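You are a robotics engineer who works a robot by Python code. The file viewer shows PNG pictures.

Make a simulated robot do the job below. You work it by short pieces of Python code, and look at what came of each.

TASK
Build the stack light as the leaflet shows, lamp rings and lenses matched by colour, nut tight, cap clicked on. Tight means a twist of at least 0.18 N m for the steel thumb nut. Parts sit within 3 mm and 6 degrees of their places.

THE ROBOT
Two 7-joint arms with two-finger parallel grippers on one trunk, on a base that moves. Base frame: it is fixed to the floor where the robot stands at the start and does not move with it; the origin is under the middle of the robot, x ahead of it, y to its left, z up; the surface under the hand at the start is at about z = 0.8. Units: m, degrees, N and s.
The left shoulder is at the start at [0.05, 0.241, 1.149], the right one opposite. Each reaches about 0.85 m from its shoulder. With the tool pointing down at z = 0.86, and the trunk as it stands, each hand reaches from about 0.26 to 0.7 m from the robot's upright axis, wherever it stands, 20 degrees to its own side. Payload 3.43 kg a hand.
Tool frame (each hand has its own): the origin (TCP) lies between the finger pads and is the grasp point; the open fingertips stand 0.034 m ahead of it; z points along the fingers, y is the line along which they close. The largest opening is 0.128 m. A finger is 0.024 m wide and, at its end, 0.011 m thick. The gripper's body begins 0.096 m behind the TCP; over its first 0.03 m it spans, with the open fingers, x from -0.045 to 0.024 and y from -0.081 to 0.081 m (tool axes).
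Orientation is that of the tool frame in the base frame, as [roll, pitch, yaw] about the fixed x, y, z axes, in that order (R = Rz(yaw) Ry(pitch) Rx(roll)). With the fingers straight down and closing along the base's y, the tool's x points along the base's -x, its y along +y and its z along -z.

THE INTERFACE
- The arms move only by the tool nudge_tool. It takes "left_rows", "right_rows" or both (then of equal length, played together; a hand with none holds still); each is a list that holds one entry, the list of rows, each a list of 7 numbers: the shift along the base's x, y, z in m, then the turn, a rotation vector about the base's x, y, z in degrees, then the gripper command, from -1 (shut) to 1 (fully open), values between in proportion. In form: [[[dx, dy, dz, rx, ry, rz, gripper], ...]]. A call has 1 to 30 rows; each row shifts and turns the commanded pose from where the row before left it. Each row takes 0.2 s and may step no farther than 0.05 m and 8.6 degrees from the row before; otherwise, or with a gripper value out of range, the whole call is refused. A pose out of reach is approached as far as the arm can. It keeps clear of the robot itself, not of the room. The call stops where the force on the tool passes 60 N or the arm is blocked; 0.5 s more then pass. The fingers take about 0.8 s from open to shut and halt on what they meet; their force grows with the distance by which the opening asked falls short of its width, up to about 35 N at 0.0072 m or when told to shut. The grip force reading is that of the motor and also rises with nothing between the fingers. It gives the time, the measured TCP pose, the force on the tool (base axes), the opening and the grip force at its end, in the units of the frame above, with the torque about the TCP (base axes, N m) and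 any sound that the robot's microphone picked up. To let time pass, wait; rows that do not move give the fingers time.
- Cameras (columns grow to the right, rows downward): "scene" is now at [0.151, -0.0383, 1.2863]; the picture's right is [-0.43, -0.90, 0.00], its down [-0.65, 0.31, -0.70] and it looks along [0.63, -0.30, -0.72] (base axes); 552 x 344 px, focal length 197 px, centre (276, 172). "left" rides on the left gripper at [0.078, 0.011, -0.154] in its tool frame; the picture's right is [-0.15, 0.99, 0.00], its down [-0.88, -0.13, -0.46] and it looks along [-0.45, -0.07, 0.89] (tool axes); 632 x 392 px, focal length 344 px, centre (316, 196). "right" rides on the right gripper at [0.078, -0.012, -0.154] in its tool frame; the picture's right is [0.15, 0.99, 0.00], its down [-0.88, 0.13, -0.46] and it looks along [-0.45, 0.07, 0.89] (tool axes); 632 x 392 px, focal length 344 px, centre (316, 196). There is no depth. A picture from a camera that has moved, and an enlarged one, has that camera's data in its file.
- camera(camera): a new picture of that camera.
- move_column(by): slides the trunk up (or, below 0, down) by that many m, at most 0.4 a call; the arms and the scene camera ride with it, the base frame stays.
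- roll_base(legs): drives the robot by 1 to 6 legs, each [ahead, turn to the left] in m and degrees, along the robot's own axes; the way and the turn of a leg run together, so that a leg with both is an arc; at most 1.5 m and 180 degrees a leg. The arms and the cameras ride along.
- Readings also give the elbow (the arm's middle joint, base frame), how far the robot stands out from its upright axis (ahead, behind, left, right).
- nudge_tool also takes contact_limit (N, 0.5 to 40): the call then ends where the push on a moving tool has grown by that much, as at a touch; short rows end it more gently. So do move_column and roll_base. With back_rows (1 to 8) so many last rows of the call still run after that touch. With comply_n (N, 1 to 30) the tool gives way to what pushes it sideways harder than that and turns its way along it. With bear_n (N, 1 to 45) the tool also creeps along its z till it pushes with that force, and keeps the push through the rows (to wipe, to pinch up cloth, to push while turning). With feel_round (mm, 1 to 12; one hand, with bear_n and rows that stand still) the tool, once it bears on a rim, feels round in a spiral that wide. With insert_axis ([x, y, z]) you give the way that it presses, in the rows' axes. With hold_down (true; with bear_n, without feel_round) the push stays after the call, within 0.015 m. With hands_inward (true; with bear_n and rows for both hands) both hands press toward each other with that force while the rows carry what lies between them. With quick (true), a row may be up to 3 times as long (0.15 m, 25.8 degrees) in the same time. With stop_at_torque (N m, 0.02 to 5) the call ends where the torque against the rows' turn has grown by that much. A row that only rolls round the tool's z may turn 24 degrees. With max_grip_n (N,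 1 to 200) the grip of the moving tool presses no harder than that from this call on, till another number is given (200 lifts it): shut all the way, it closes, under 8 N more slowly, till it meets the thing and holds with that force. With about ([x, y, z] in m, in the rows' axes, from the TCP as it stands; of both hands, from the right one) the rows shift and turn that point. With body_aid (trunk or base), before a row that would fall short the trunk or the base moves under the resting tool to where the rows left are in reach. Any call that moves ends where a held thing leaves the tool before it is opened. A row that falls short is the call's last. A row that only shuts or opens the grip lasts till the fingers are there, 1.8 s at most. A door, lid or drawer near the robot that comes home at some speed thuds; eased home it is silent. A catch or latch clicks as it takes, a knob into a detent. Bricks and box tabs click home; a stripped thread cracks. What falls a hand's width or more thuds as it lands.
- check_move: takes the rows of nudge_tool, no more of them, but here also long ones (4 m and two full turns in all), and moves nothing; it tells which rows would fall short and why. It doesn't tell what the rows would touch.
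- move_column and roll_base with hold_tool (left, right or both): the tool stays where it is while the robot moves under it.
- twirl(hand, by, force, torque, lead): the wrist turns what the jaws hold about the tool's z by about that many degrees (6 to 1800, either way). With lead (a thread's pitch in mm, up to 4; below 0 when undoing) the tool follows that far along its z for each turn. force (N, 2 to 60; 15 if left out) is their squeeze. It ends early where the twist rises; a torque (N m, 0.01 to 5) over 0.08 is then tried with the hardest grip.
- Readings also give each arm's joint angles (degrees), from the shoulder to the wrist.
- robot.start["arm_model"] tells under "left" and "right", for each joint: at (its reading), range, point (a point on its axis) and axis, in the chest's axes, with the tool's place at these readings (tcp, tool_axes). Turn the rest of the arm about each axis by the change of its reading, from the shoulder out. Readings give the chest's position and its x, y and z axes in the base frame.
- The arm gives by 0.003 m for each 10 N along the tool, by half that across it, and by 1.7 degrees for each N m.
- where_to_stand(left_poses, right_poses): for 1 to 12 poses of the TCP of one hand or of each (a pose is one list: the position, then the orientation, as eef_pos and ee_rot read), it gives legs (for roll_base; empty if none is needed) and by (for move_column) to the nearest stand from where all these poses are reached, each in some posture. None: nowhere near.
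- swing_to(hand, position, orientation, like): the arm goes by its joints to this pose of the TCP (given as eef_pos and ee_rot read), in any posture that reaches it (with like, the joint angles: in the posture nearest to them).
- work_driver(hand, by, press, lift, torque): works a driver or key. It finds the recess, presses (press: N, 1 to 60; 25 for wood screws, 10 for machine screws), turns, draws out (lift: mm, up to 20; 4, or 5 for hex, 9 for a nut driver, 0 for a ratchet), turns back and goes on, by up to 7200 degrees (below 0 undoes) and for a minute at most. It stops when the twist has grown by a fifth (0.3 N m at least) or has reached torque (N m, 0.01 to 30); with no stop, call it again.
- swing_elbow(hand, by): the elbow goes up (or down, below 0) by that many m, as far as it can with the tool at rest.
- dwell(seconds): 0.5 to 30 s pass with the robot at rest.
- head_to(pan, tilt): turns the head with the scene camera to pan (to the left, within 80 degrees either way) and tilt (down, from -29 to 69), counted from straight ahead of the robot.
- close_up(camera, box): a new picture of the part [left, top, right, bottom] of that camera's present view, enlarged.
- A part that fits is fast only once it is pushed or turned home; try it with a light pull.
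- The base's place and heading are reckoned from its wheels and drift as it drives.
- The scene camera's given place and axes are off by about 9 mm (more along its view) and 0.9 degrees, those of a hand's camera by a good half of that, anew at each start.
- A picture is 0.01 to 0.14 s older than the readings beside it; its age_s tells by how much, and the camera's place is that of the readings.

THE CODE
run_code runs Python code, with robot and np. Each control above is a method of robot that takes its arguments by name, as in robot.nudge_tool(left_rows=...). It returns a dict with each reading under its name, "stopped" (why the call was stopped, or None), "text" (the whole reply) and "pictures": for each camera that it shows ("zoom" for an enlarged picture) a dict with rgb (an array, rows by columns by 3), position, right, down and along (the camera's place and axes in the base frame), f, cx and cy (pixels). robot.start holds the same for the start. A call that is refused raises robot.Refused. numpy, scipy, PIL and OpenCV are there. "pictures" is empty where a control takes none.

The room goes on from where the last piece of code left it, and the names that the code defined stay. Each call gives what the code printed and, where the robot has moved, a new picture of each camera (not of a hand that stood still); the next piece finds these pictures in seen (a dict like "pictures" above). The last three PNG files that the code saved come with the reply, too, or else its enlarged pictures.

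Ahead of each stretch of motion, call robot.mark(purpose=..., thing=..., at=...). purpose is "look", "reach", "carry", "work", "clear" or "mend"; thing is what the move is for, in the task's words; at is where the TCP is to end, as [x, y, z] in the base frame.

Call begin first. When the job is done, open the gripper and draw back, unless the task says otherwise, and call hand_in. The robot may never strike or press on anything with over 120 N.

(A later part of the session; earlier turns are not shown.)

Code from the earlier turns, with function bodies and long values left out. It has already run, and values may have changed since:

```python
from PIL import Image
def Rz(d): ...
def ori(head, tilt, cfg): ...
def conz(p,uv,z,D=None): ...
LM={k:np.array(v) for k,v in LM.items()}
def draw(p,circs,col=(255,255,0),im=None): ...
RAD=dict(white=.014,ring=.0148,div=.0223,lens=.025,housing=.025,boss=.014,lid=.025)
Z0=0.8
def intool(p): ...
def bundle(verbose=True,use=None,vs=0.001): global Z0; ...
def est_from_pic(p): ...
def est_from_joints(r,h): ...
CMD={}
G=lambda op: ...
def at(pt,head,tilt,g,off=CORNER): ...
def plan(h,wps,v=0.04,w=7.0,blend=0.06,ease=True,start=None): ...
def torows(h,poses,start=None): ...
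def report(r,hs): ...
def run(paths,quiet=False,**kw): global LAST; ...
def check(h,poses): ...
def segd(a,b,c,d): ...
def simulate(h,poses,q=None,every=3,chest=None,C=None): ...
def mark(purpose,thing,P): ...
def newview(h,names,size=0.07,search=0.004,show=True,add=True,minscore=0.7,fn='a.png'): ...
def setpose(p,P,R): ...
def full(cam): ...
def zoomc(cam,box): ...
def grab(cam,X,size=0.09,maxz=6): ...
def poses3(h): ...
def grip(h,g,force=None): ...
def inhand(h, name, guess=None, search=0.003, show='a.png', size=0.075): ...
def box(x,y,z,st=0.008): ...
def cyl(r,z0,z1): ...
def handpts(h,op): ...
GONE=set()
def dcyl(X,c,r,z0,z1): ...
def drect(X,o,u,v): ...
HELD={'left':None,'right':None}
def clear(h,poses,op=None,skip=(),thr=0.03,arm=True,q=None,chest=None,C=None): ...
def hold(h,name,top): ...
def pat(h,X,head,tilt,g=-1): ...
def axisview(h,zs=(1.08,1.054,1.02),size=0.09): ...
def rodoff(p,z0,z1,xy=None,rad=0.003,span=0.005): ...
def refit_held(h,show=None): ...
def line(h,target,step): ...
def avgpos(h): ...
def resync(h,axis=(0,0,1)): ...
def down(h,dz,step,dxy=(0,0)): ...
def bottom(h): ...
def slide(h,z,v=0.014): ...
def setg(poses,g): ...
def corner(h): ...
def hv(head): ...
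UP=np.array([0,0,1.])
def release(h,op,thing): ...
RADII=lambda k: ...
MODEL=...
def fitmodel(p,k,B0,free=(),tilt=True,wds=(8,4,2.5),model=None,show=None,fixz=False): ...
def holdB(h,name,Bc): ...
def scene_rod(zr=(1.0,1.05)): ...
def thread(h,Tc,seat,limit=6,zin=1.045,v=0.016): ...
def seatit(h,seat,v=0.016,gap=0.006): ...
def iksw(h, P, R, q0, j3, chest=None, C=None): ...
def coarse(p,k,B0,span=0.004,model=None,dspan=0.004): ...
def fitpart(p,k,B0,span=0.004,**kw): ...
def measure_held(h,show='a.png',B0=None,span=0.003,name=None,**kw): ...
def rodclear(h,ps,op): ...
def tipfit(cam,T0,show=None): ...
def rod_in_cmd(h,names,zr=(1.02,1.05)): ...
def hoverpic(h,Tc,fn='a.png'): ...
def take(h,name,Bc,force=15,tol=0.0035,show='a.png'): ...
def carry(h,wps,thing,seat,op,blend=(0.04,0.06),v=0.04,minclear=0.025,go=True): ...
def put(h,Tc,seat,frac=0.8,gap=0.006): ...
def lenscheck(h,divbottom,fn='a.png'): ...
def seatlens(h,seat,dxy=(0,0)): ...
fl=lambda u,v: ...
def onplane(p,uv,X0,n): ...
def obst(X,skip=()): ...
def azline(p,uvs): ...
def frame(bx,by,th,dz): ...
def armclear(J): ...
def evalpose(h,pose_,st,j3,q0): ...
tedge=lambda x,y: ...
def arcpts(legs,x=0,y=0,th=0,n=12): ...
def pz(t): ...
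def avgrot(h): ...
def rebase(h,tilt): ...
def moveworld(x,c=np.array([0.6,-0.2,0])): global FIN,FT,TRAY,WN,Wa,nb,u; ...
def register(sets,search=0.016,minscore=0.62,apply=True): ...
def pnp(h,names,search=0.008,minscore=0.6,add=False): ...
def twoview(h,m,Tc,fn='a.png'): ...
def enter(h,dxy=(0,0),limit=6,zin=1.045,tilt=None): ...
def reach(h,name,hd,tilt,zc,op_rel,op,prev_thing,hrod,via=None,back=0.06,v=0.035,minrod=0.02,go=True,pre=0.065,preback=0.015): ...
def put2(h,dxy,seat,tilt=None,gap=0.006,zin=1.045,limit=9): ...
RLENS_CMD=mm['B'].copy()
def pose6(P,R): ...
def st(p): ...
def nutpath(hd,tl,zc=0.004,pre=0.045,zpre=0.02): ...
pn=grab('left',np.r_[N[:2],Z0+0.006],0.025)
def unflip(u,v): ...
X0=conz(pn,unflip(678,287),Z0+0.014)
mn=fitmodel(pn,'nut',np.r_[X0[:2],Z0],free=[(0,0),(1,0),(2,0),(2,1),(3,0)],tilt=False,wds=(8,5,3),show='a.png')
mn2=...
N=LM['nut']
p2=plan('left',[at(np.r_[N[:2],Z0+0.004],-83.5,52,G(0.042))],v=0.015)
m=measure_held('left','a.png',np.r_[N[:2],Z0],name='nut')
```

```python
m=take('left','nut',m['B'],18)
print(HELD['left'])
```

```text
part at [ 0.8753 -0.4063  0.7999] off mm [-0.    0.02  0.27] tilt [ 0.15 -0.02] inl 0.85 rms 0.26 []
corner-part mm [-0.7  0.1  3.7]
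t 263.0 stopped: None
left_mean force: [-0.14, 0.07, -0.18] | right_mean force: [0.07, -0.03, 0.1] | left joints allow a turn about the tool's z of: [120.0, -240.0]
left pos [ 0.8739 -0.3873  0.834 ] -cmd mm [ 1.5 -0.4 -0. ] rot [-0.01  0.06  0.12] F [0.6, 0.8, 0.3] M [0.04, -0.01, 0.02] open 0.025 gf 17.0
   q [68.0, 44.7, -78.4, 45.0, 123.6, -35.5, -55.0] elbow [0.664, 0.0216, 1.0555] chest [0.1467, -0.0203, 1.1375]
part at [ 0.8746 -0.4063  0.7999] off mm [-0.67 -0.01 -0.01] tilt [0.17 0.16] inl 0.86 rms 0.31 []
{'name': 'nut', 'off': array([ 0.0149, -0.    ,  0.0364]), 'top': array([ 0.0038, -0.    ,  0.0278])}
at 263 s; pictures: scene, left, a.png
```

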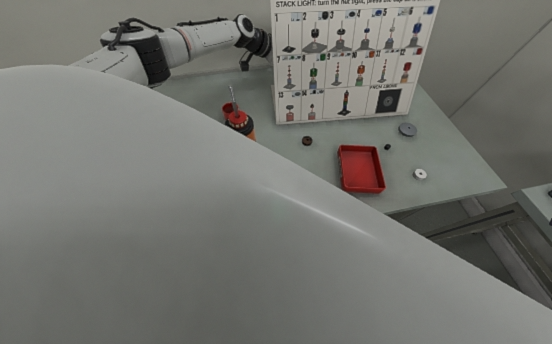

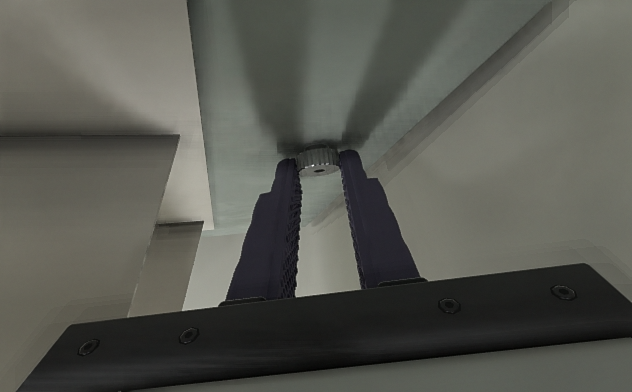

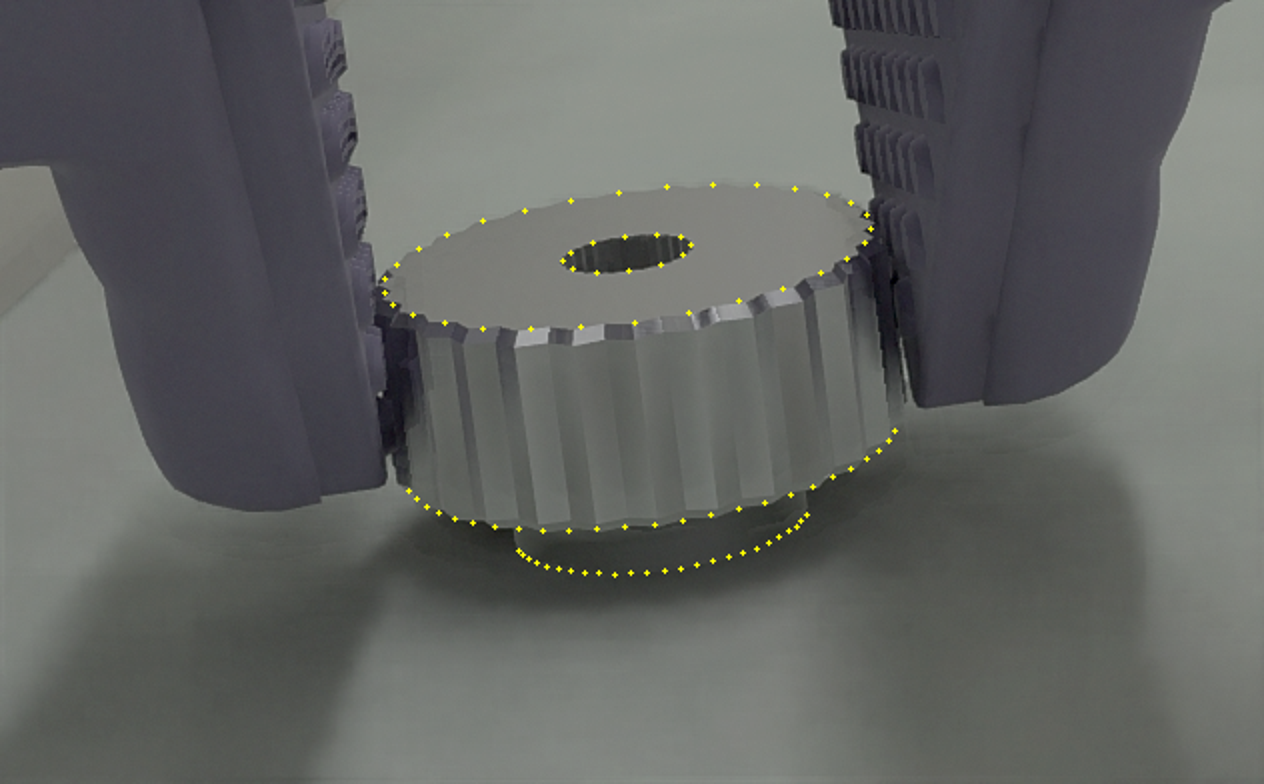

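```python
TIPC=np.array([0,0,.034])
print(robot.start['arm_model']['right']['range'])
bx,by=LM['boss'][:2]
for dz in (-0.012,0.07):
    ch,C=frame(0.1493,-0.0209,-19.5,dz)
    for h,q0 in (('left',[70,100,-70,120,140,-80,-40]),('right',[53,96,-53,131,-91,42,-100])):
        for j3 in (-30,-60,-90,-120):
            P,R,_=at([bx,by,1.096],-100 if h=='left' else 60,0,0,off=TIPC)
            q,e,J=iksw(h,P,R,q0,j3,ch,C); print(dz,h,j3,q.round(0),round(e,4),'elbow',J[3].round(3),'wrist',J[5].round(3))
```

```text
[[-66.0, 170.0], [-23.0, 147.0], [-147.0, 147.0], [2.0, 144.0], [-164.0, 164.0], [-115.0, 115.0], [-172.0, 172.0]]
-0.012 left -30 [  80.  -10.  -30.   95.   80. -152.   13.] 0.0 elbow [0.541 0.029 1.104] wrist [ 0.502 -0.113  1.366]
-0.012 left -60 [ 102.   12.  -60.   95.  106. -120.   10.] 0.0 elbow [0.574 0.133 1.209] wrist [ 0.502 -0.113  1.366]
-0.012 left -90 [126.  18. -90.  95. 125. -98.  -1.] 0.0 elbow [0.532 0.182 1.314] wrist [ 0.502 -0.113  1.366]
-0.012 left -120 [ 151.   12. -120.   95.  149.  -80.  -19.] 0.0 elbow [0.443 0.18  1.399] wrist [ 0.502 -0.113  1.366]
-0.012 right -30 [ 81. -20. -30.  86.  65. 210.   7.] 0.0 elbow [ 0.425 -0.249  1.109] wrist [ 0.502 -0.113  1.366]
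-0.012 right -60 [ 102.    0.  -60.   86.  -79.  120. -168.] 0.0 elbow [ 0.405 -0.352  1.211] wrist [ 0.502 -0.113  1.366]
-0.012 right -90 [ 126.    7.  -90.   86.  -54.   97. -179.] 0.0 elbow [ 0.346 -0.366  1.32 ] wrist [ 0.502 -0.113  1.366]
-0.012 right -120 [ 150.    0. -120.   86.  -26.   80. -198.] 0.0 elbow [ 0.274 -0.305  1.401] wrist [ 0.502 -0.113  1.366]
0.07 left -30 [  63.  -13.  -30.  104.   58. -155.    0.] 0.0 elbow [0.51  0.024 1.098] wrist [ 0.502 -0.113  1.366]
0.07 left -60 [  88.   13.  -60.  104.   96. -119.   12.] 0.0 elbow [0.583 0.136 1.218] wrist [ 0.502 -0.113  1.366]
0.07 left -90 [115.  20. -90. 104. 115. -92.   5.] 0.0 elbow [0.56  0.181 1.346] wrist [ 0.502 -0.113  1.366]
0.07 left -120 [ 142.   13. -120.  104.  139.  -70.  -12.] 0.0 elbow [0.478 0.173 1.455] wrist [ 0.502 -0.113  1.366]
0.07 right -30 [ 62. -25. -30.  95.  38. 206.  -9.] 0.0 elbow [ 0.4   -0.219  1.103] wrist [ 0.502 -0.113  1.366]
0.07 right -60 [  88.    1.  -60.   95.  -90.  120. -166.] 0.0 elbow [ 0.412 -0.358  1.216] wrist [ 0.502 -0.113  1.366]
0.07 right -90 [ 115.    9.  -90.   95.  -65.   91. -172.] 0.0 elbow [ 0.371 -0.383  1.35 ] wrist [ 0.502 -0.113  1.366]
0.07 right -120 [ 143.    1. -120.   95.  -35.   69. -192.] 0.0 elbow [ 0.305 -0.319  1.46 ] wrist [ 0.502 -0.113  1.366]
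at 263 s; pictures: none, as the robot has not moved
```

```python
CA=np.array([-0.009,0,0.034])   # contact point on the pad's end for the camera-on-top grip
def atR(pt,R,g,off): return (np.array(pt,float)-R@off,R,g)
def oA(hd,tl=26,roll=180): return ori(hd,tl,'B')@Rz(roll)
S=np.array([0.70,0.0,Z0]); b=bottom('left')
wl=[pat('left',b+UP*0.02,-83.5,52),pat('left',b+UP*0.045-hv(-83)*0.10,-82,52),pat('left',b+UP*0.09-hv(-82)*0.24,-84,52),pat('left',S+UP*0.09+[0.02,-0.005,0],-95,52),pat('left',S+UP*0.007,-95,52)]
pl=plan('left',wl,blend=[0.012,0.05,0.08,0.04],v=0.03)
clear('left',pl,op=0.026,thr=0.035); check('left',pl)
W=LM['wR']; cr=CMD['right']; print(cr['P'],cr['g'],HELD['right'])
tip0=cr['P']+cr['R']@CA; tip1=np.r_[W[:2],Z0+0.05]
wr=[atR(tip0+(tip1-tip0)*f,oA(-22+(-25+22)*f,45+(26-45)*f,180*f),G(0.05),CA) for f in (1/3,2/3,1)]
pr=plan('right',wr,blend=0.03,v=0.035,w=8.4)
clear('right',pr,thr=0.05); check('right',pr); print(len(pl),len(pr))
```

```text
21 rows; near: {'table': (0.011, 20), 'leaflet': (0.022, 2), 'wall': (0.02, 0), 'fin': (0.023, 0), 'arm-leaflet': (0.033, 0)}
   ik err 0.0002 q end [  77.  119. -114.  106.  156.  -43. -103.] min [  66.   46. -114.   47.  120.  -48. -103.] max [ 77. 122. -79. 108. 156. -32. -44.] elbow [0.521 0.351 1.16 ]
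21 rows: every row is in reach
[ 0.1589 -0.5491  0.9825] -0.21875 None
24 rows; near: {'table': (0.049, 23), 'tray': (0.049, 23), 'wR': (0.038, 23)}
   ik err 0.0002 q end [  53.   33.  -50.  105. -128.   89.   24.] min [  53.   33.  -53.  105. -128.   45. -168.] max [ 56.  95. -50. 132. -94.  89.  24.] elbow [-0.016 -0.473  0.987]
24 rows: every row is in reach
21 24
at 263 s; pictures: scene
```

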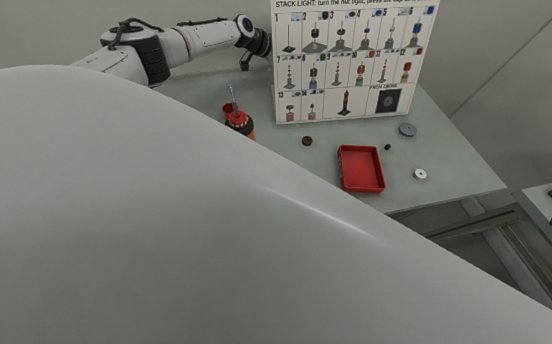

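```python
S=np.array([0.70,0.0,Z0])
wl=[pat('left',b+UP*0.02,-83.5,52),pat('left',b+UP*0.04-hv(-83)*0.10,-83,52),pat('left',b+UP*0.09-hv(-82)*0.24,-83,52),pat('left',S+UP*0.085+[0.02,-0.005,0],-78,52),pat('left',S+UP*0.006,-78,52)]
pl=plan('left',wl,blend=[0.012,0.05,0.08,0.04],v=0.026)
tip1=np.r_[W[:2],Z0+0.07]
wr=[atR(tip0+(tip1-tip0)*f,oA(-22+(-25+22)*f,45+(26-45)*f,180*f),G(0.05),CA) for f in (1/3,2/3,1)]+[atR(np.r_[W[:2],Z0+0.014],oA(-25),G(0.05),CA)]
pr=plan('right',wr,blend=0.03,v=0.035,w=8.4)
clear('left',pl,op=0.026,thr=0.035); clear('right',pr,thr=0.04); print(len(pl),len(pr))
n=max(len(pl),len(pr)); pl2=pl+[pl[-1]]*(n-len(pl)); pr2=pr+[pr[-1]]*(n-len(pr))
tx=robot.check_move(left_rows=[torows('left',pl2)],right_rows=[torows('right',pr2)])['text'] if n<=30 else 'long'; print(tx)
if 'every row is in reach' in tx:
    mark('carry','steel thumb nut',pl[-1][0]-UP*0.006); r=run({'left':pl,'right':pr})
    m=measure_held('left','a.png'); holdB('left','nut',m['B'])
    mw=measure_held('right','b.png',np.r_[W[:2],Z0],name='wR')
```

```text
23 rows; near: {'table': (0.01, 22), 'leaflet': (0.023, 2), 'wall': (0.02, 0), 'fin': (0.023, 0), 'arm-leaflet': (0.033, 0)}
   ik err 0.0002 q end [  82.  128. -119.  119.  146.  -25.  -88.] min [  65.   46. -119.   47.  121.  -36.  -88.] max [ 82. 130. -79. 120. 146. -25. -46.] elbow [0.475 0.372 1.152]
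25 rows; near: {'table': (0.013, 24), 'wR': (0.011, 24)}
   ik err 0.0001 q end [  50.   33.  -52.  104. -131.   84.   24.] min [  50.   33.  -53.  104. -131.   45. -168.] max [ 57.  95. -50. 132. -94.  90.  24.] elbow [-0.024 -0.467  0.976]
23 25
every row is in reach
t 268.4 stopped: None
left joints allow a turn about the tool's z of: [110.0, -270.0] | right joints allow a turn about the tool's z of: [180.0, -210.0]
left pos [0.6971 0.019  0.8394] -cmd mm [ 1.2 -0.1 -0.4] rot [ 0.05  0.26 -0.21] F [1.2, -0.6, -0.4] M [0.0, 0.0, 0.04] open 0.025 gf 16.2
   q [84.3, 128.6, -119.7, 118.3, 142.7, -26.2, -84.9] elbow [0.4751, 0.372, 1.146] chest [0.1472, -0.0215, 1.139]
right pos [ 0.356  -0.5304  0.8493] -cmd mm [-1.4 -1.1  1.2] rot [ 0.37  0.16 -0.27] F [-0.4, 0.2, 0.5] M [-0.01, 0.01, -0.02] open 0.0503 gf 0.1
   q [50.4, 33.8, -52.3, 103.1, -130.0, 84.1, 23.4] elbow [-0.0243, -0.465, 0.9766] chest [0.1472, -0.0215, 1.139]
part at [ 0.7001 -0.0003  0.8056] off mm [ 0.06 -0.3  -0.09] tilt [0.08 0.14] inl 0.86 rms 0.27 []
part at [ 0.3641 -0.5307  0.7998] off mm [0.54 1.47 0.19] tilt [0.34 0.17] inl 0.83 rms 0.23 []
at 268 s; pictures: scene, right, left, a.png, b.png
```

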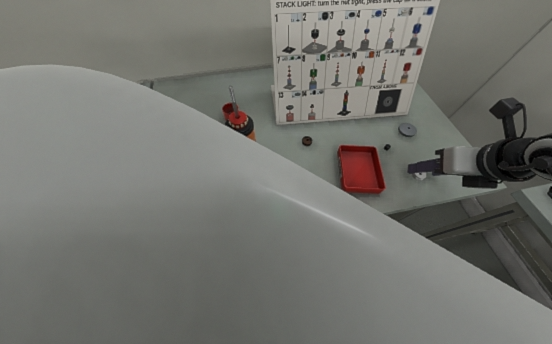

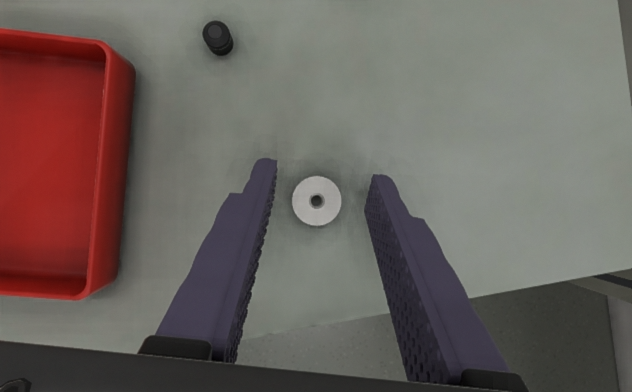

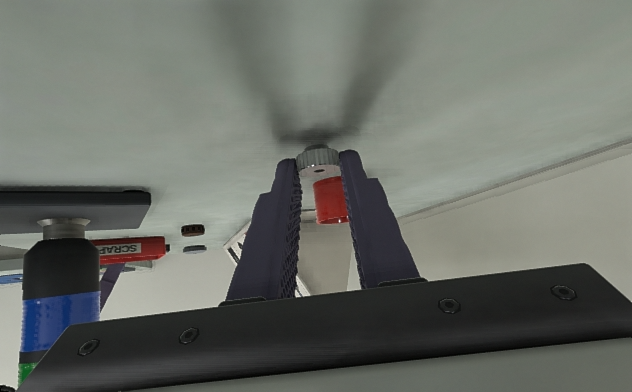

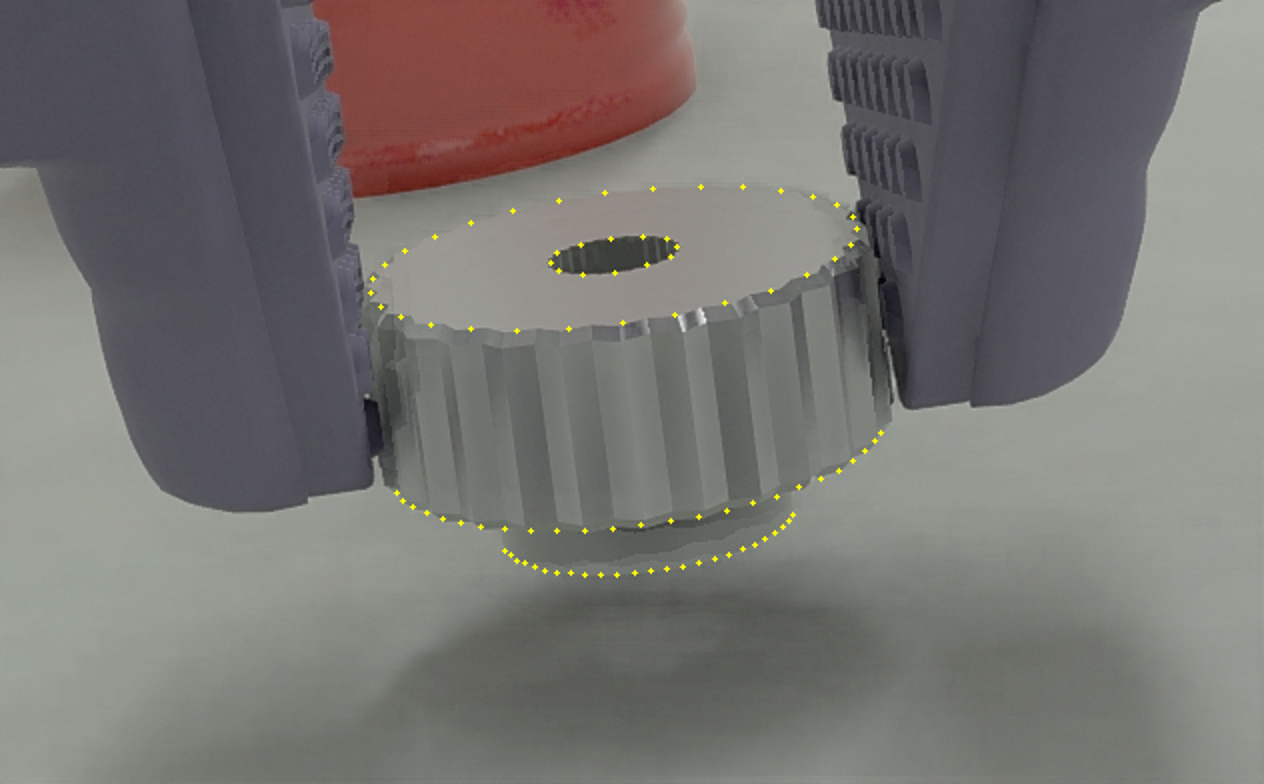

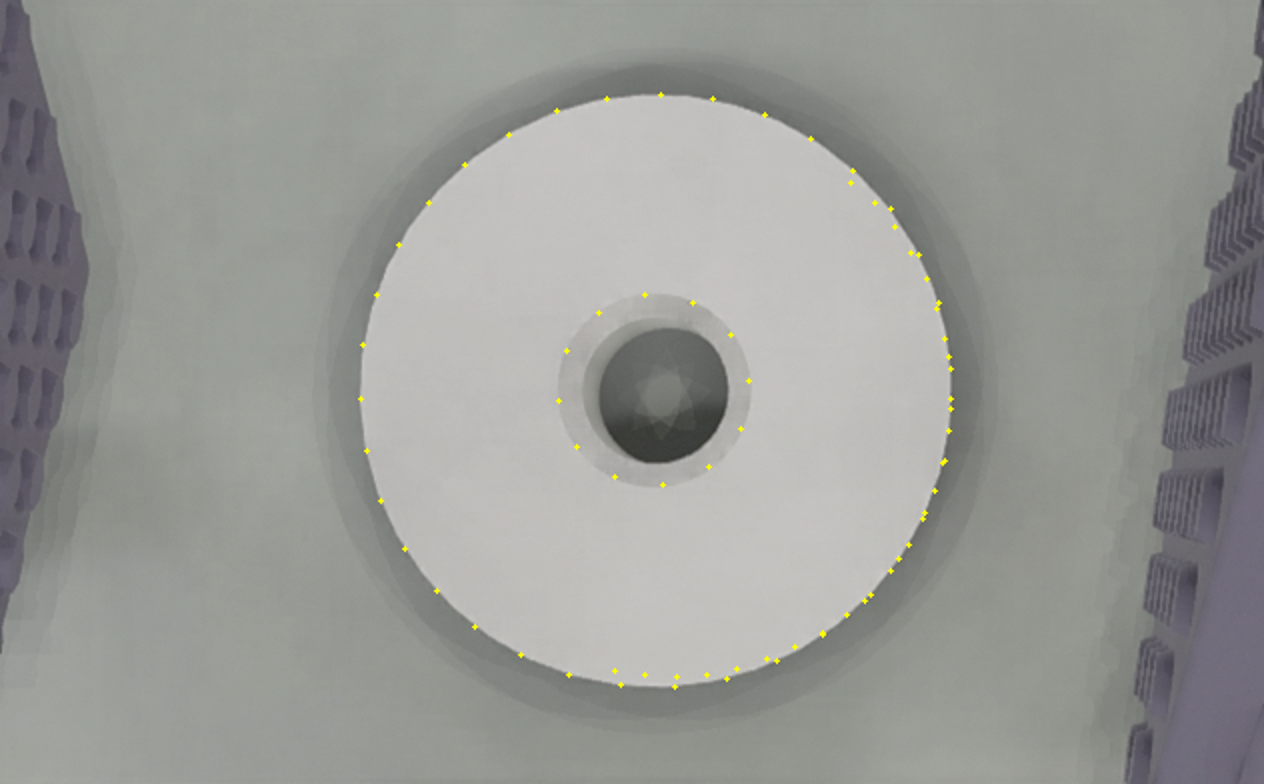

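```python
pc1=grab('right',np.r_[LM['cap'][:2],Z0+0.008],0.04); Image.fromarray(draw(pc1,[])).resize((948,588)).save('c.png')
CA=np.array([-0.0105,0,0.034])
pr=plan('right',[atR(np.r_[mw['B'][:2],Z0+0.0024],oA(-25),G(0.05),CA)],v=0.004,ease=False)
pl=down('left',0.0085,0.002); print(len(pl),len(pr))
r=run({'left':pl,'right':pr},contact_limit=3)
print(r['text'][-400:])
if r['stopped']: resync('left')
print(bottom('left'), CMD['right']['P']-avgpos('right'))
m=measure_held('left','a.png'); mw=measure_held('right','b.png',mw['B'],name='wR'); print('pad point - part',((CMD['right']['P']+CMD['right']['R']@CA-mw['B'])*1000).round(1))
```

```text
5 3
t 270.1 stopped: stopped in row 5 (left hand): the force on the tool changed by as much as was asked; the commanded pose now lies on the row's line, as far along as the tool got
left joints allow a turn about the tool's z of: [110.0, -270.0] | right joints allow a turn about the tool's z of: [180.0, -210.0] | stopped in row 5 (left hand): the force on the tool changed by as much as was asked; the commanded pose now lies on the row's line, as far along as the tool got
left pos [0.6982 0.0191 0.8341] -cmd mm [ 2.3 -0.   2.8] rot [ 0.06  0.2  -0.14] F [0.4, 0.5, 0.1] M [-0.02, 0.03, 0.03] open 0.025 gf 16.1
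   q [85.4, 128.3, -121.3, 117.7, 142.6, -26.0, -85.6] elbow [0.4754, 0.3727, 1.1415] chest [0.1471, -0.0215, 1.139]
right pos [ 0.3577 -0.5297  0.8374] -cmd mm [-1.4 -1.3  0.2] rot [ 0.37  0.16 -0.27] F [-1.2, 1.0, 0.7] M [0.01, 0.0, -0.03] open 0.0503 gf 0.1
   q [49.5, 33.6, -52.9, 102.6, -130.9, 82.9, 23.3] elbow [-0.027, -0.4639, 0.9778] chest [0.1471, -0.0215, 1.139]
, 0.091]
robot x, y, heading: [0.1493, -0.0209, -54.5]
stands out: [0.576, 0.28, 0.597, 0.472]
chest position: [0.1471, -0.0215, 1.139]
chest axes: [[0.5822, -0.813, 0.0], [0.813, 0.5822, 0.0], [0.0, 0.0, 1.0]]
head pan, tilt: [35.1, 60.1]
stopped in row 5 (left hand): the force on the tool changed by as much as was asked; the commanded pose now lies on the row's line, as far along as the tool got
resync by [ 1.9 -0.7  2.8]
[ 0.7001 -0.0003  0.7999] [ 0.0017  0.0019 -0.0003]
part at [ 0.7001 -0.0001  0.7999] off mm [0.01 0.17 0.06] tilt [0.05 0.03] inl 0.84 rms 0.26 []
part at [ 0.3644 -0.5313  0.7993] off mm [ 0.35 -0.54 -0.54] tilt [-0.36  0.13] inl 0.83 rms 0.25 []
pad point - part [-0.3  0.5  2.7]
at 270 s; pictures: scene, right, left, c.png, a.png, b.png
```

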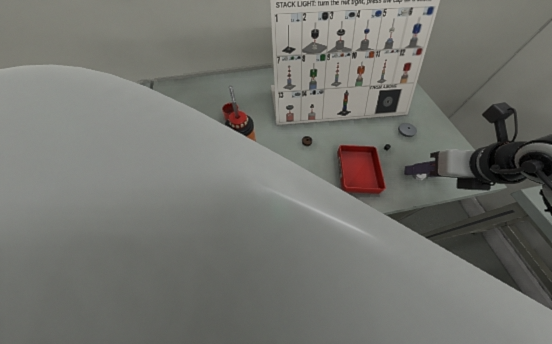

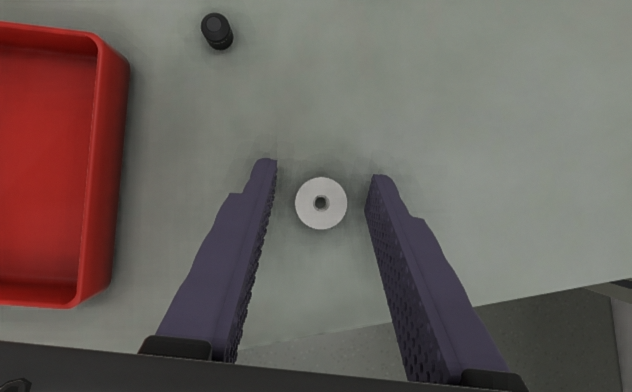

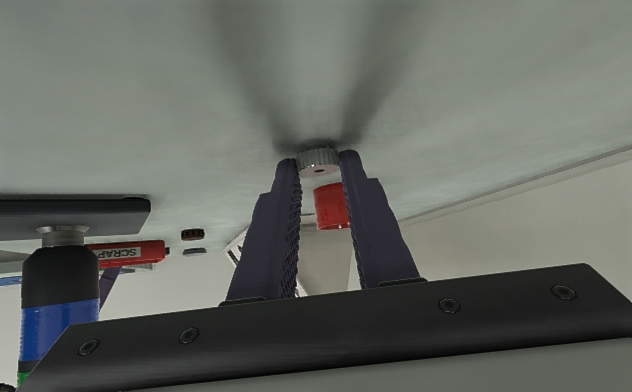

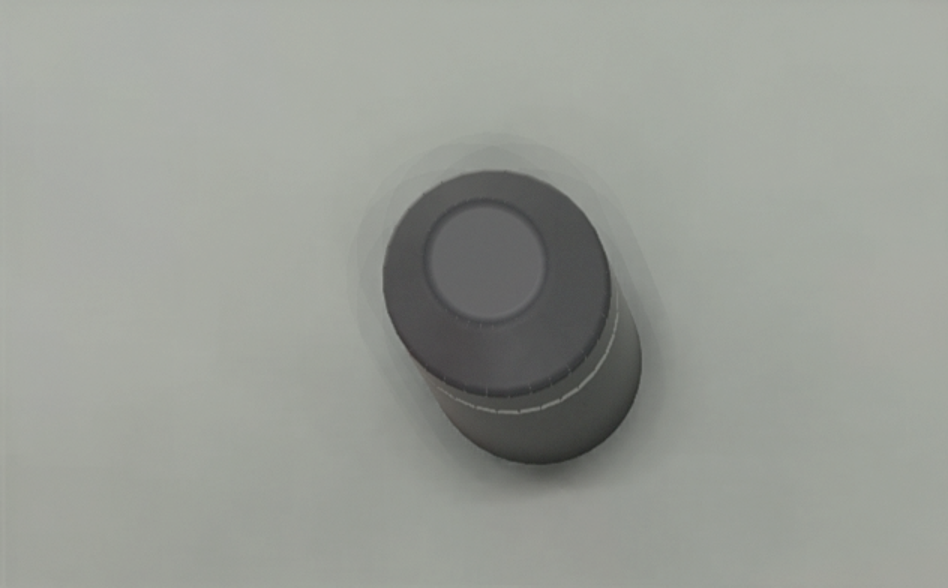

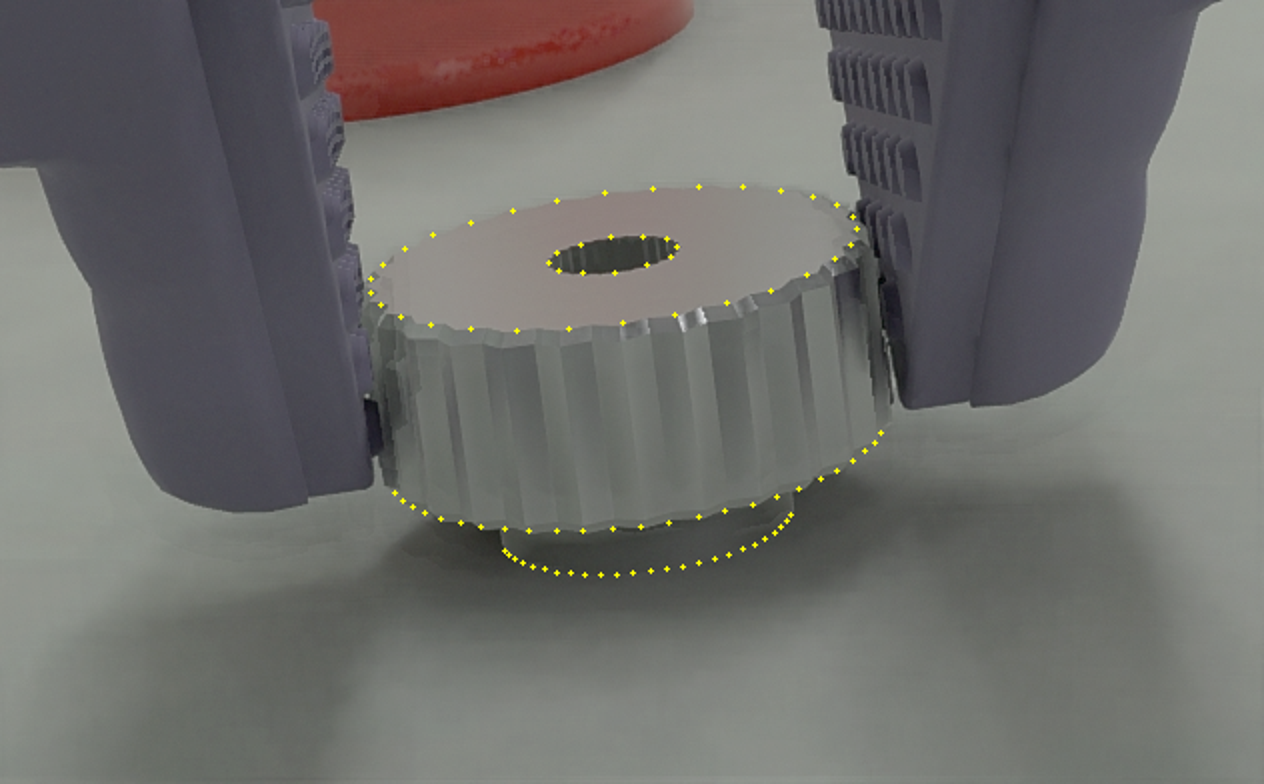

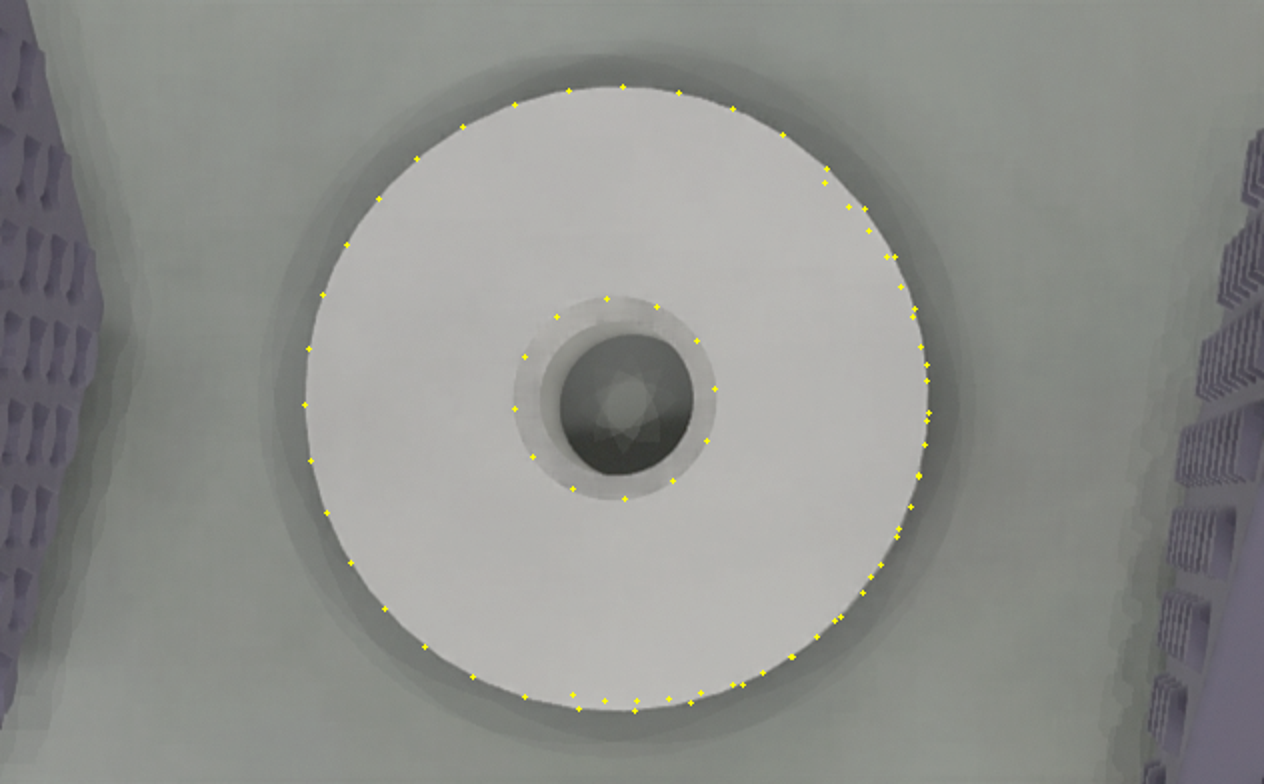

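```python
NUTB=m['B'].copy()
cl,cr=CMD['left'],CMD['right']
mark('clear','steel thumb nut',cl['P'])
r=run({'left':[(cl['P'],cl['R'],G(0.05))],'right':[(cr['P'],cr['R'],-1)]},max_grip_n=15)
HELD['left']=None; GONE.discard('nut')
m=measure_held('left',None,NUTB,name='nut'); NUTB=m['B'].copy(); LM['nut']=np.r_[NUTB[:2]+[0.0015,-0.0004],Z0+0.014]
mw=measure_held('right','b.png',mw['B'],name='wR'); holdB('right','wR',np.r_[mw['B'][:2],Z0]); print(HELD['right'])
def patA(h,X,hd,tl=26,g=-1): return atR(X,oA(hd,tl),g,HELD[h]['off'])
B0=np.array([0.1493,-0.0209,0])
def pre(X,a=35): return (np.array(X,float)-B0)@Rz(-a).T+B0
br=bottom('right')
wr=[patA('right',br+UP*0.07,-22),patA('right',[0.28,-0.42,1.06],8)]
pr=plan('right',wr,blend=0.05,v=0.035); q=clear('right',pr,op=0.028,thr=0.04)
for hd in (45,55,65):
    px=plan('right',[patA('right',pre([bx-0.02,by-0.06,1.11]),hd-35),patA('right',pre([bx,by,1.094]),hd-35),patA('right',pre([bx,by,1.0225]),hd-35)],start=st(pr[-1]))
    clear('right',px,op=0.028,thr=0.0,q=q); check('right',pr+px)
import types
print(RADII('nut') if True else 0, RADII('lid'))
```

```text
t 272.1 stopped: None
left_mean force: [-0.02, 0.07, 0.15] | right_mean force: [0.23, -0.31, -0.07] | left joints allow a turn about the tool's z of: [110.0, -270.0] | right joints allow a turn about the tool's z of: [180.0, -210.0]
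left pos [0.6982 0.0191 0.8341] -cmd mm [ 2.3 -0.   0. ] rot [ 0.06  0.2  -0.14] F [0.5, 0.4, 0.6] M [0.03, 0.02, 0.01] open 0.0499 gf 0.0
   q [85.4, 128.3, -121.3, 117.7, 142.6, -26.0, -85.6] elbow [0.4752, 0.372, 1.1451] chest [0.1471, -0.0215, 1.139]
right pos [ 0.3577 -0.5298  0.8374] -cmd mm [-1.4 -1.4  0.2] rot [ 0.37  0.16 -0.27] F [0.4, 0.1, -0.2] M [-0.01, 0.01, 0.0] open 0.027 gf 12.9
   q [49.5, 33.6, -52.9, 102.6, -130.9, 82.9, 23.3] elbow [-0.027, -0.4639, 0.9778] chest [0.1471, -0.0215, 1.139]
part at [ 0.7    -0.0001  0.7999] off mm [-0.03  0.04 -0.01] tilt [ 0.11 -0.02] inl 0.85 rms 0.29 []
part at [ 0.3646 -0.5309  0.7993] off mm [0.2  0.34 0.  ] tilt [-0.15 -0.04] inl 0.74 rms 0.28 []
{'name': 'wR', 'off': array([-0.011 , -0.0001,  0.0364]), 'top': array([-0.0058, -0.0001,  0.0257])}
11 rows; near: {'table': (0.015, 0)}
   ik err 0.0002 q end [ 75.  37. -35. 119. -85. 111.  14.] min [  51.   33.  -53.  104. -130.   84.   14.] max [ 75.  38. -34. 119. -85. 111.  23.] elbow [-0.02  -0.509  1.09 ]
8 rows; near: {}
   ik err 0.0002 q end [ 81.  16. -53. 119. -97. 102.  31.] min [ 77.  14. -53. 112. -97. 102.  16.] max [ 89.  35. -36. 119. -84. 111.  32.] elbow [ 0.098 -0.488  1.102]
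19 rows: every row is in reach
8 rows; near: {}
   ik err 0.0002 q end [ 79.  16. -51. 116. -94. 102.  19.] min [ 77.  14. -51. 110. -94. 102.  15.] max [ 87.  35. -36. 118. -82. 111.  20.] elbow [ 0.095 -0.487  1.092]
19 rows: every row is in reach
9 rows; near: {}
   ik err 0.0002 q end [ 78.  16. -50. 113. -91. 102.   7.] min [ 77.  14. -50. 107. -91. 102.   7.] max [ 87.  36. -35. 118. -80. 111.  13.] elbow [ 0.095 -0.486  1.087]
20 rows: every row is in reach
Traceback (most recent call last):
  File "code131", line 18, in <module>
    print(RADII('nut') if True else 0, RADII('lid'))
          ~~~~~^^^^^^^
  File "code28", line 3, in <lambda>
    RADII=lambda k:[RAD[k],RAD[k]-.002] if k in('lens','housing') else [RAD[k],0.0044] if k=='div' else [RAD[k]]
                                                                                                         ~~~^^^
KeyError: 'nut'
at 272 s; pictures: scene, right, left, b.png
```

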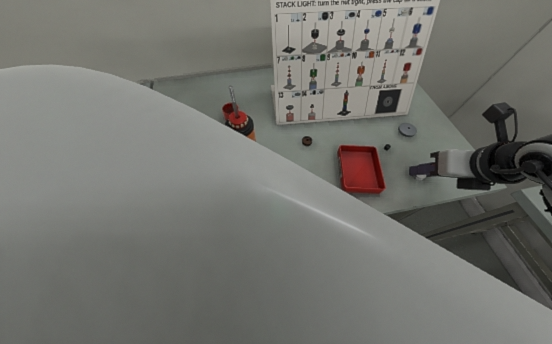

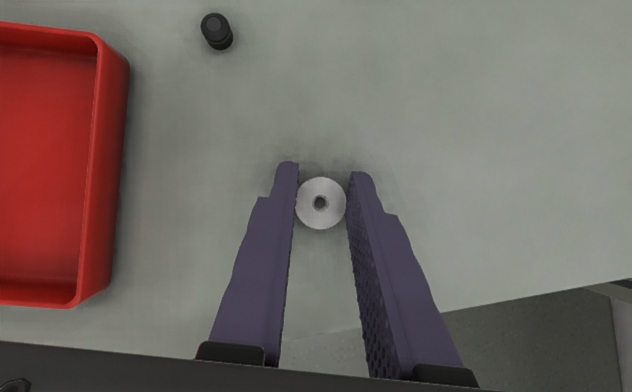

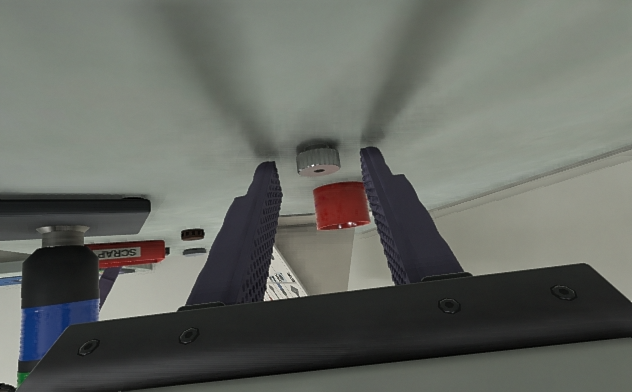

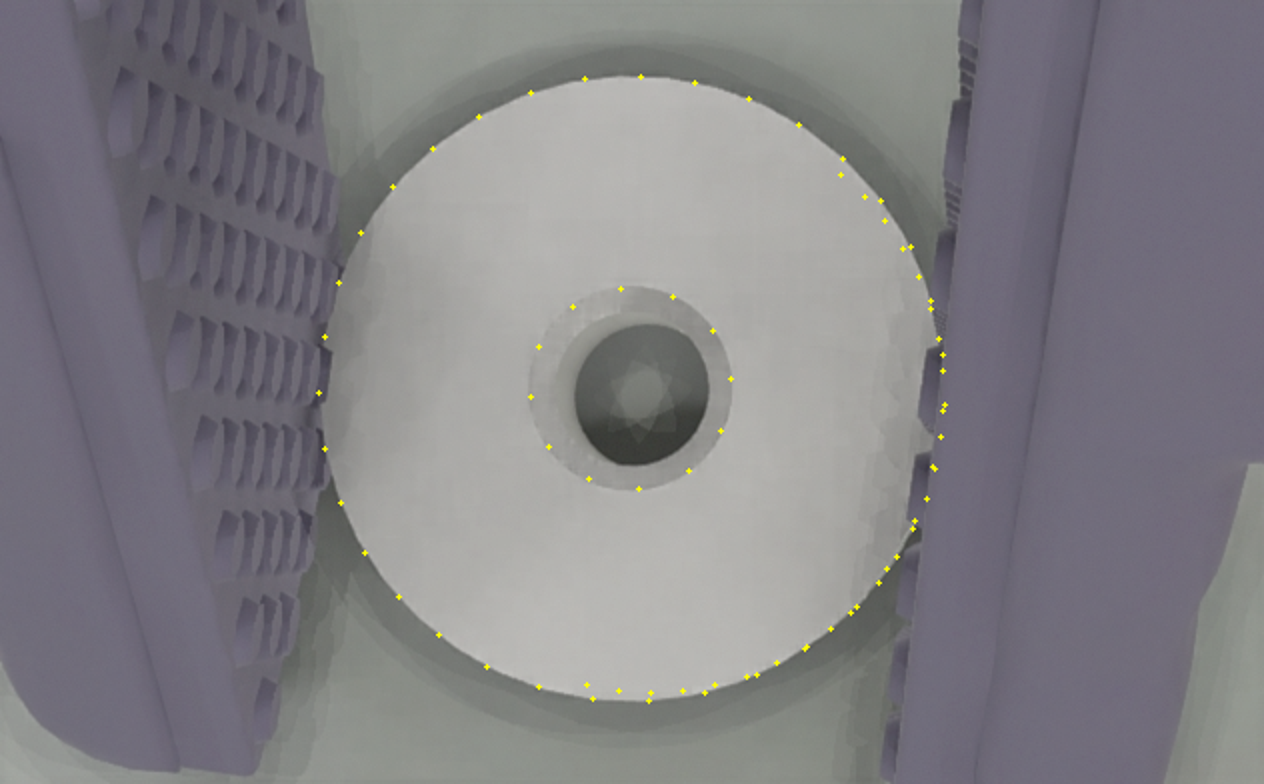

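```python
RAD['nut']=0.0126
ml=measure_held('left',None,np.r_[RLENS_CMD[:2],Z0],name='rlens'); RL=np.r_[(ml['B'][:2]+RLENS_CMD[:2])/2,Z0]; print(RL)
c=corner('left')
wl=[at(c+UP*0.055,-78,50,-1),at(RL+UP*0.06-hv(-75)*0.03,-75,45,-1),at(RL+UP*0.010,-75,45,-1)]
pl=plan('left',wl,blend=[0.03,0.035],v=0.025); pl=setg(pl[:2],G(0.05))+setg(pl[2:],G(0.075))
clear('left',pl,thr=0.035)
wr=[patA('right',br+UP*0.07,-22),patA('right',[0.30,-0.44,1.04],10)]
pr=plan('right',wr,blend=0.05,v=0.03); clear('right',pr,op=0.028,thr=0.04)
n=max(len(pl),len(pr)); pl2=pl+[pl[-1]]*(n-len(pl)); pr2=pr+[pr[-1]]*(n-len(pr))
tx=robot.check_move(left_rows=[torows('left',pl2)],right_rows=[torows('right',pr2)])['text']; print(tx)
```

```text
part at [ 0.7359 -0.1165  0.7997] off mm [-0.43  0.09  0.08] tilt [ 0.26 -0.09] inl 0.86 rms 0.26 []
[ 0.7362 -0.1165  0.7996]
10 rows; near: {'table': (0.01, 9), 'rlens': (0.01, 8), 'nut': (0.01, 0)}
   ik err 0.0002 q end [ 15. 108. -57. 119. 121.  -1. -36.] min [  15.  108. -119.  119.  121.  -27.  -84.] max [ 83. 130. -57. 125. 142.  -1. -36.] elbow [0.611 0.261 1.219]
12 rows; near: {'table': (0.013, 0)}
   ik err 0.0002 q end [ 73.  36. -36. 114. -90. 109.   6.] min [  50.   33.  -53.  104. -130.   84.    6.] max [ 73.  37. -36. 114. -90. 109.  23.] elbow [-0.015 -0.507  1.077]
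every row is in reach
at 272 s; pictures: scene, 926_zoom.png
```

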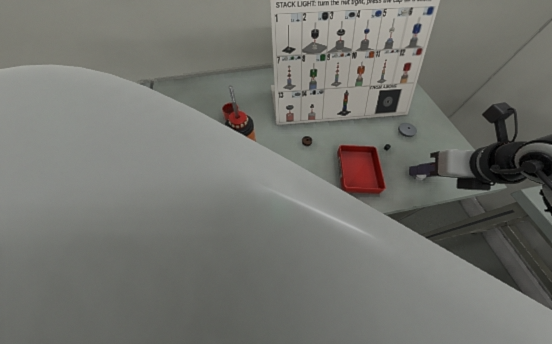

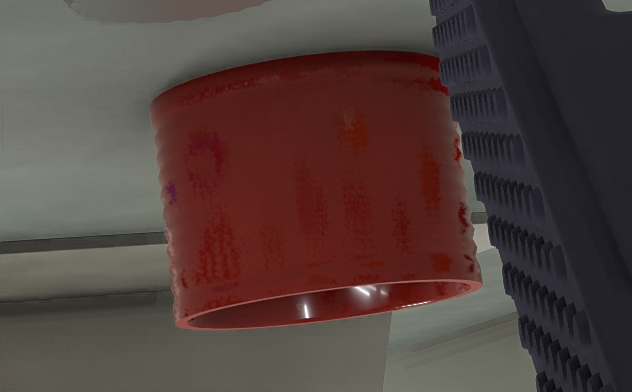

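```python
wl=[at(c+UP*0.055,-80,50,-1),at(RL+UP*0.06-hv(-92)*0.03,-90,45,-1),at(RL+UP*0.010,-92,45,-1)]
pl=plan('left',wl,blend=[0.03,0.035],v=0.022); pl=setg(pl[:2],G(0.05))+setg(pl[2:],G(0.075))
qq=clear('left',pl,thr=0.035)
n=max(len(pl),len(pr)); pl2=pl+[pl[-1]]*(n-len(pl)); pr2=pr+[pr[-1]]*(n-len(pr))
tx=robot.check_move(left_rows=[torows('left',pl2)],right_rows=[torows('right',pr2)])['text']; print(tx)
if 'every row is in reach' in tx and np.degrees(qq[5])<-12:
    mark('reach','red lens',pl[-1][0]); r=run({'left':pl,'right':pr})
    m=measure_held('left','a.png',RL,name='rlens'); print('corner-part',((corner('left')-m['B'])*1000).round(1))
```

```text
11 rows; near: {'table': (0.01, 10), 'rlens': (0.01, 10), 'nut': (0.01, 0)}
   ik err 0.0001 q end [ 64. 101. -93. 108. 133. -29. -66.] min [  64.  101. -119.  108.  133.  -33.  -84.] max [ 84. 130. -90. 121. 142. -26. -63.] elbow [0.601 0.287 1.155]
every row is in reach
t 274.9 stopped: None
left joints allow a turn about the tool's z of: [110.0, -260.0] | right joints allow a turn about the tool's z of: [170.0, -170.0]
left pos [ 0.7395 -0.1006  0.8426] -cmd mm [2.8 0.4 0.4] rot [ 0.1   0.07 -0.27] F [-0.9, 0.0, 0.2] M [0.0, 0.04, 0.0] open 0.0751 gf 0.1
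   q [67.4, 100.1, -97.2, 106.5, 133.1, -28.6, -66.9] elbow [0.6046, 0.2853, 1.1579] chest [0.1476, -0.0194, 1.1463]
right pos [ 0.2918 -0.4418  1.077 ] -cmd mm [-2.3 -0.7 -0.6] rot [ 0.18  0.54 -0.27] F [0.4, -0.5, -0.7] M [0.01, 0.01, -0.01] open 0.0267 gf 13.9
   q [78.8, 42.8, -46.8, 114.3, -85.1, 100.3, 5.6] elbow [-0.0449, -0.51, 1.1164] chest [0.1476, -0.0194, 1.1463]
part at [ 0.7354 -0.1179  0.7999] off mm [-0.73 -1.35  0.27] tilt [-0.02  0.09] inl 0.92 rms 0.24 []
corner-part [0.7 1.4 9.7]
at 275 s; pictures: scene, right, left, a.png
```

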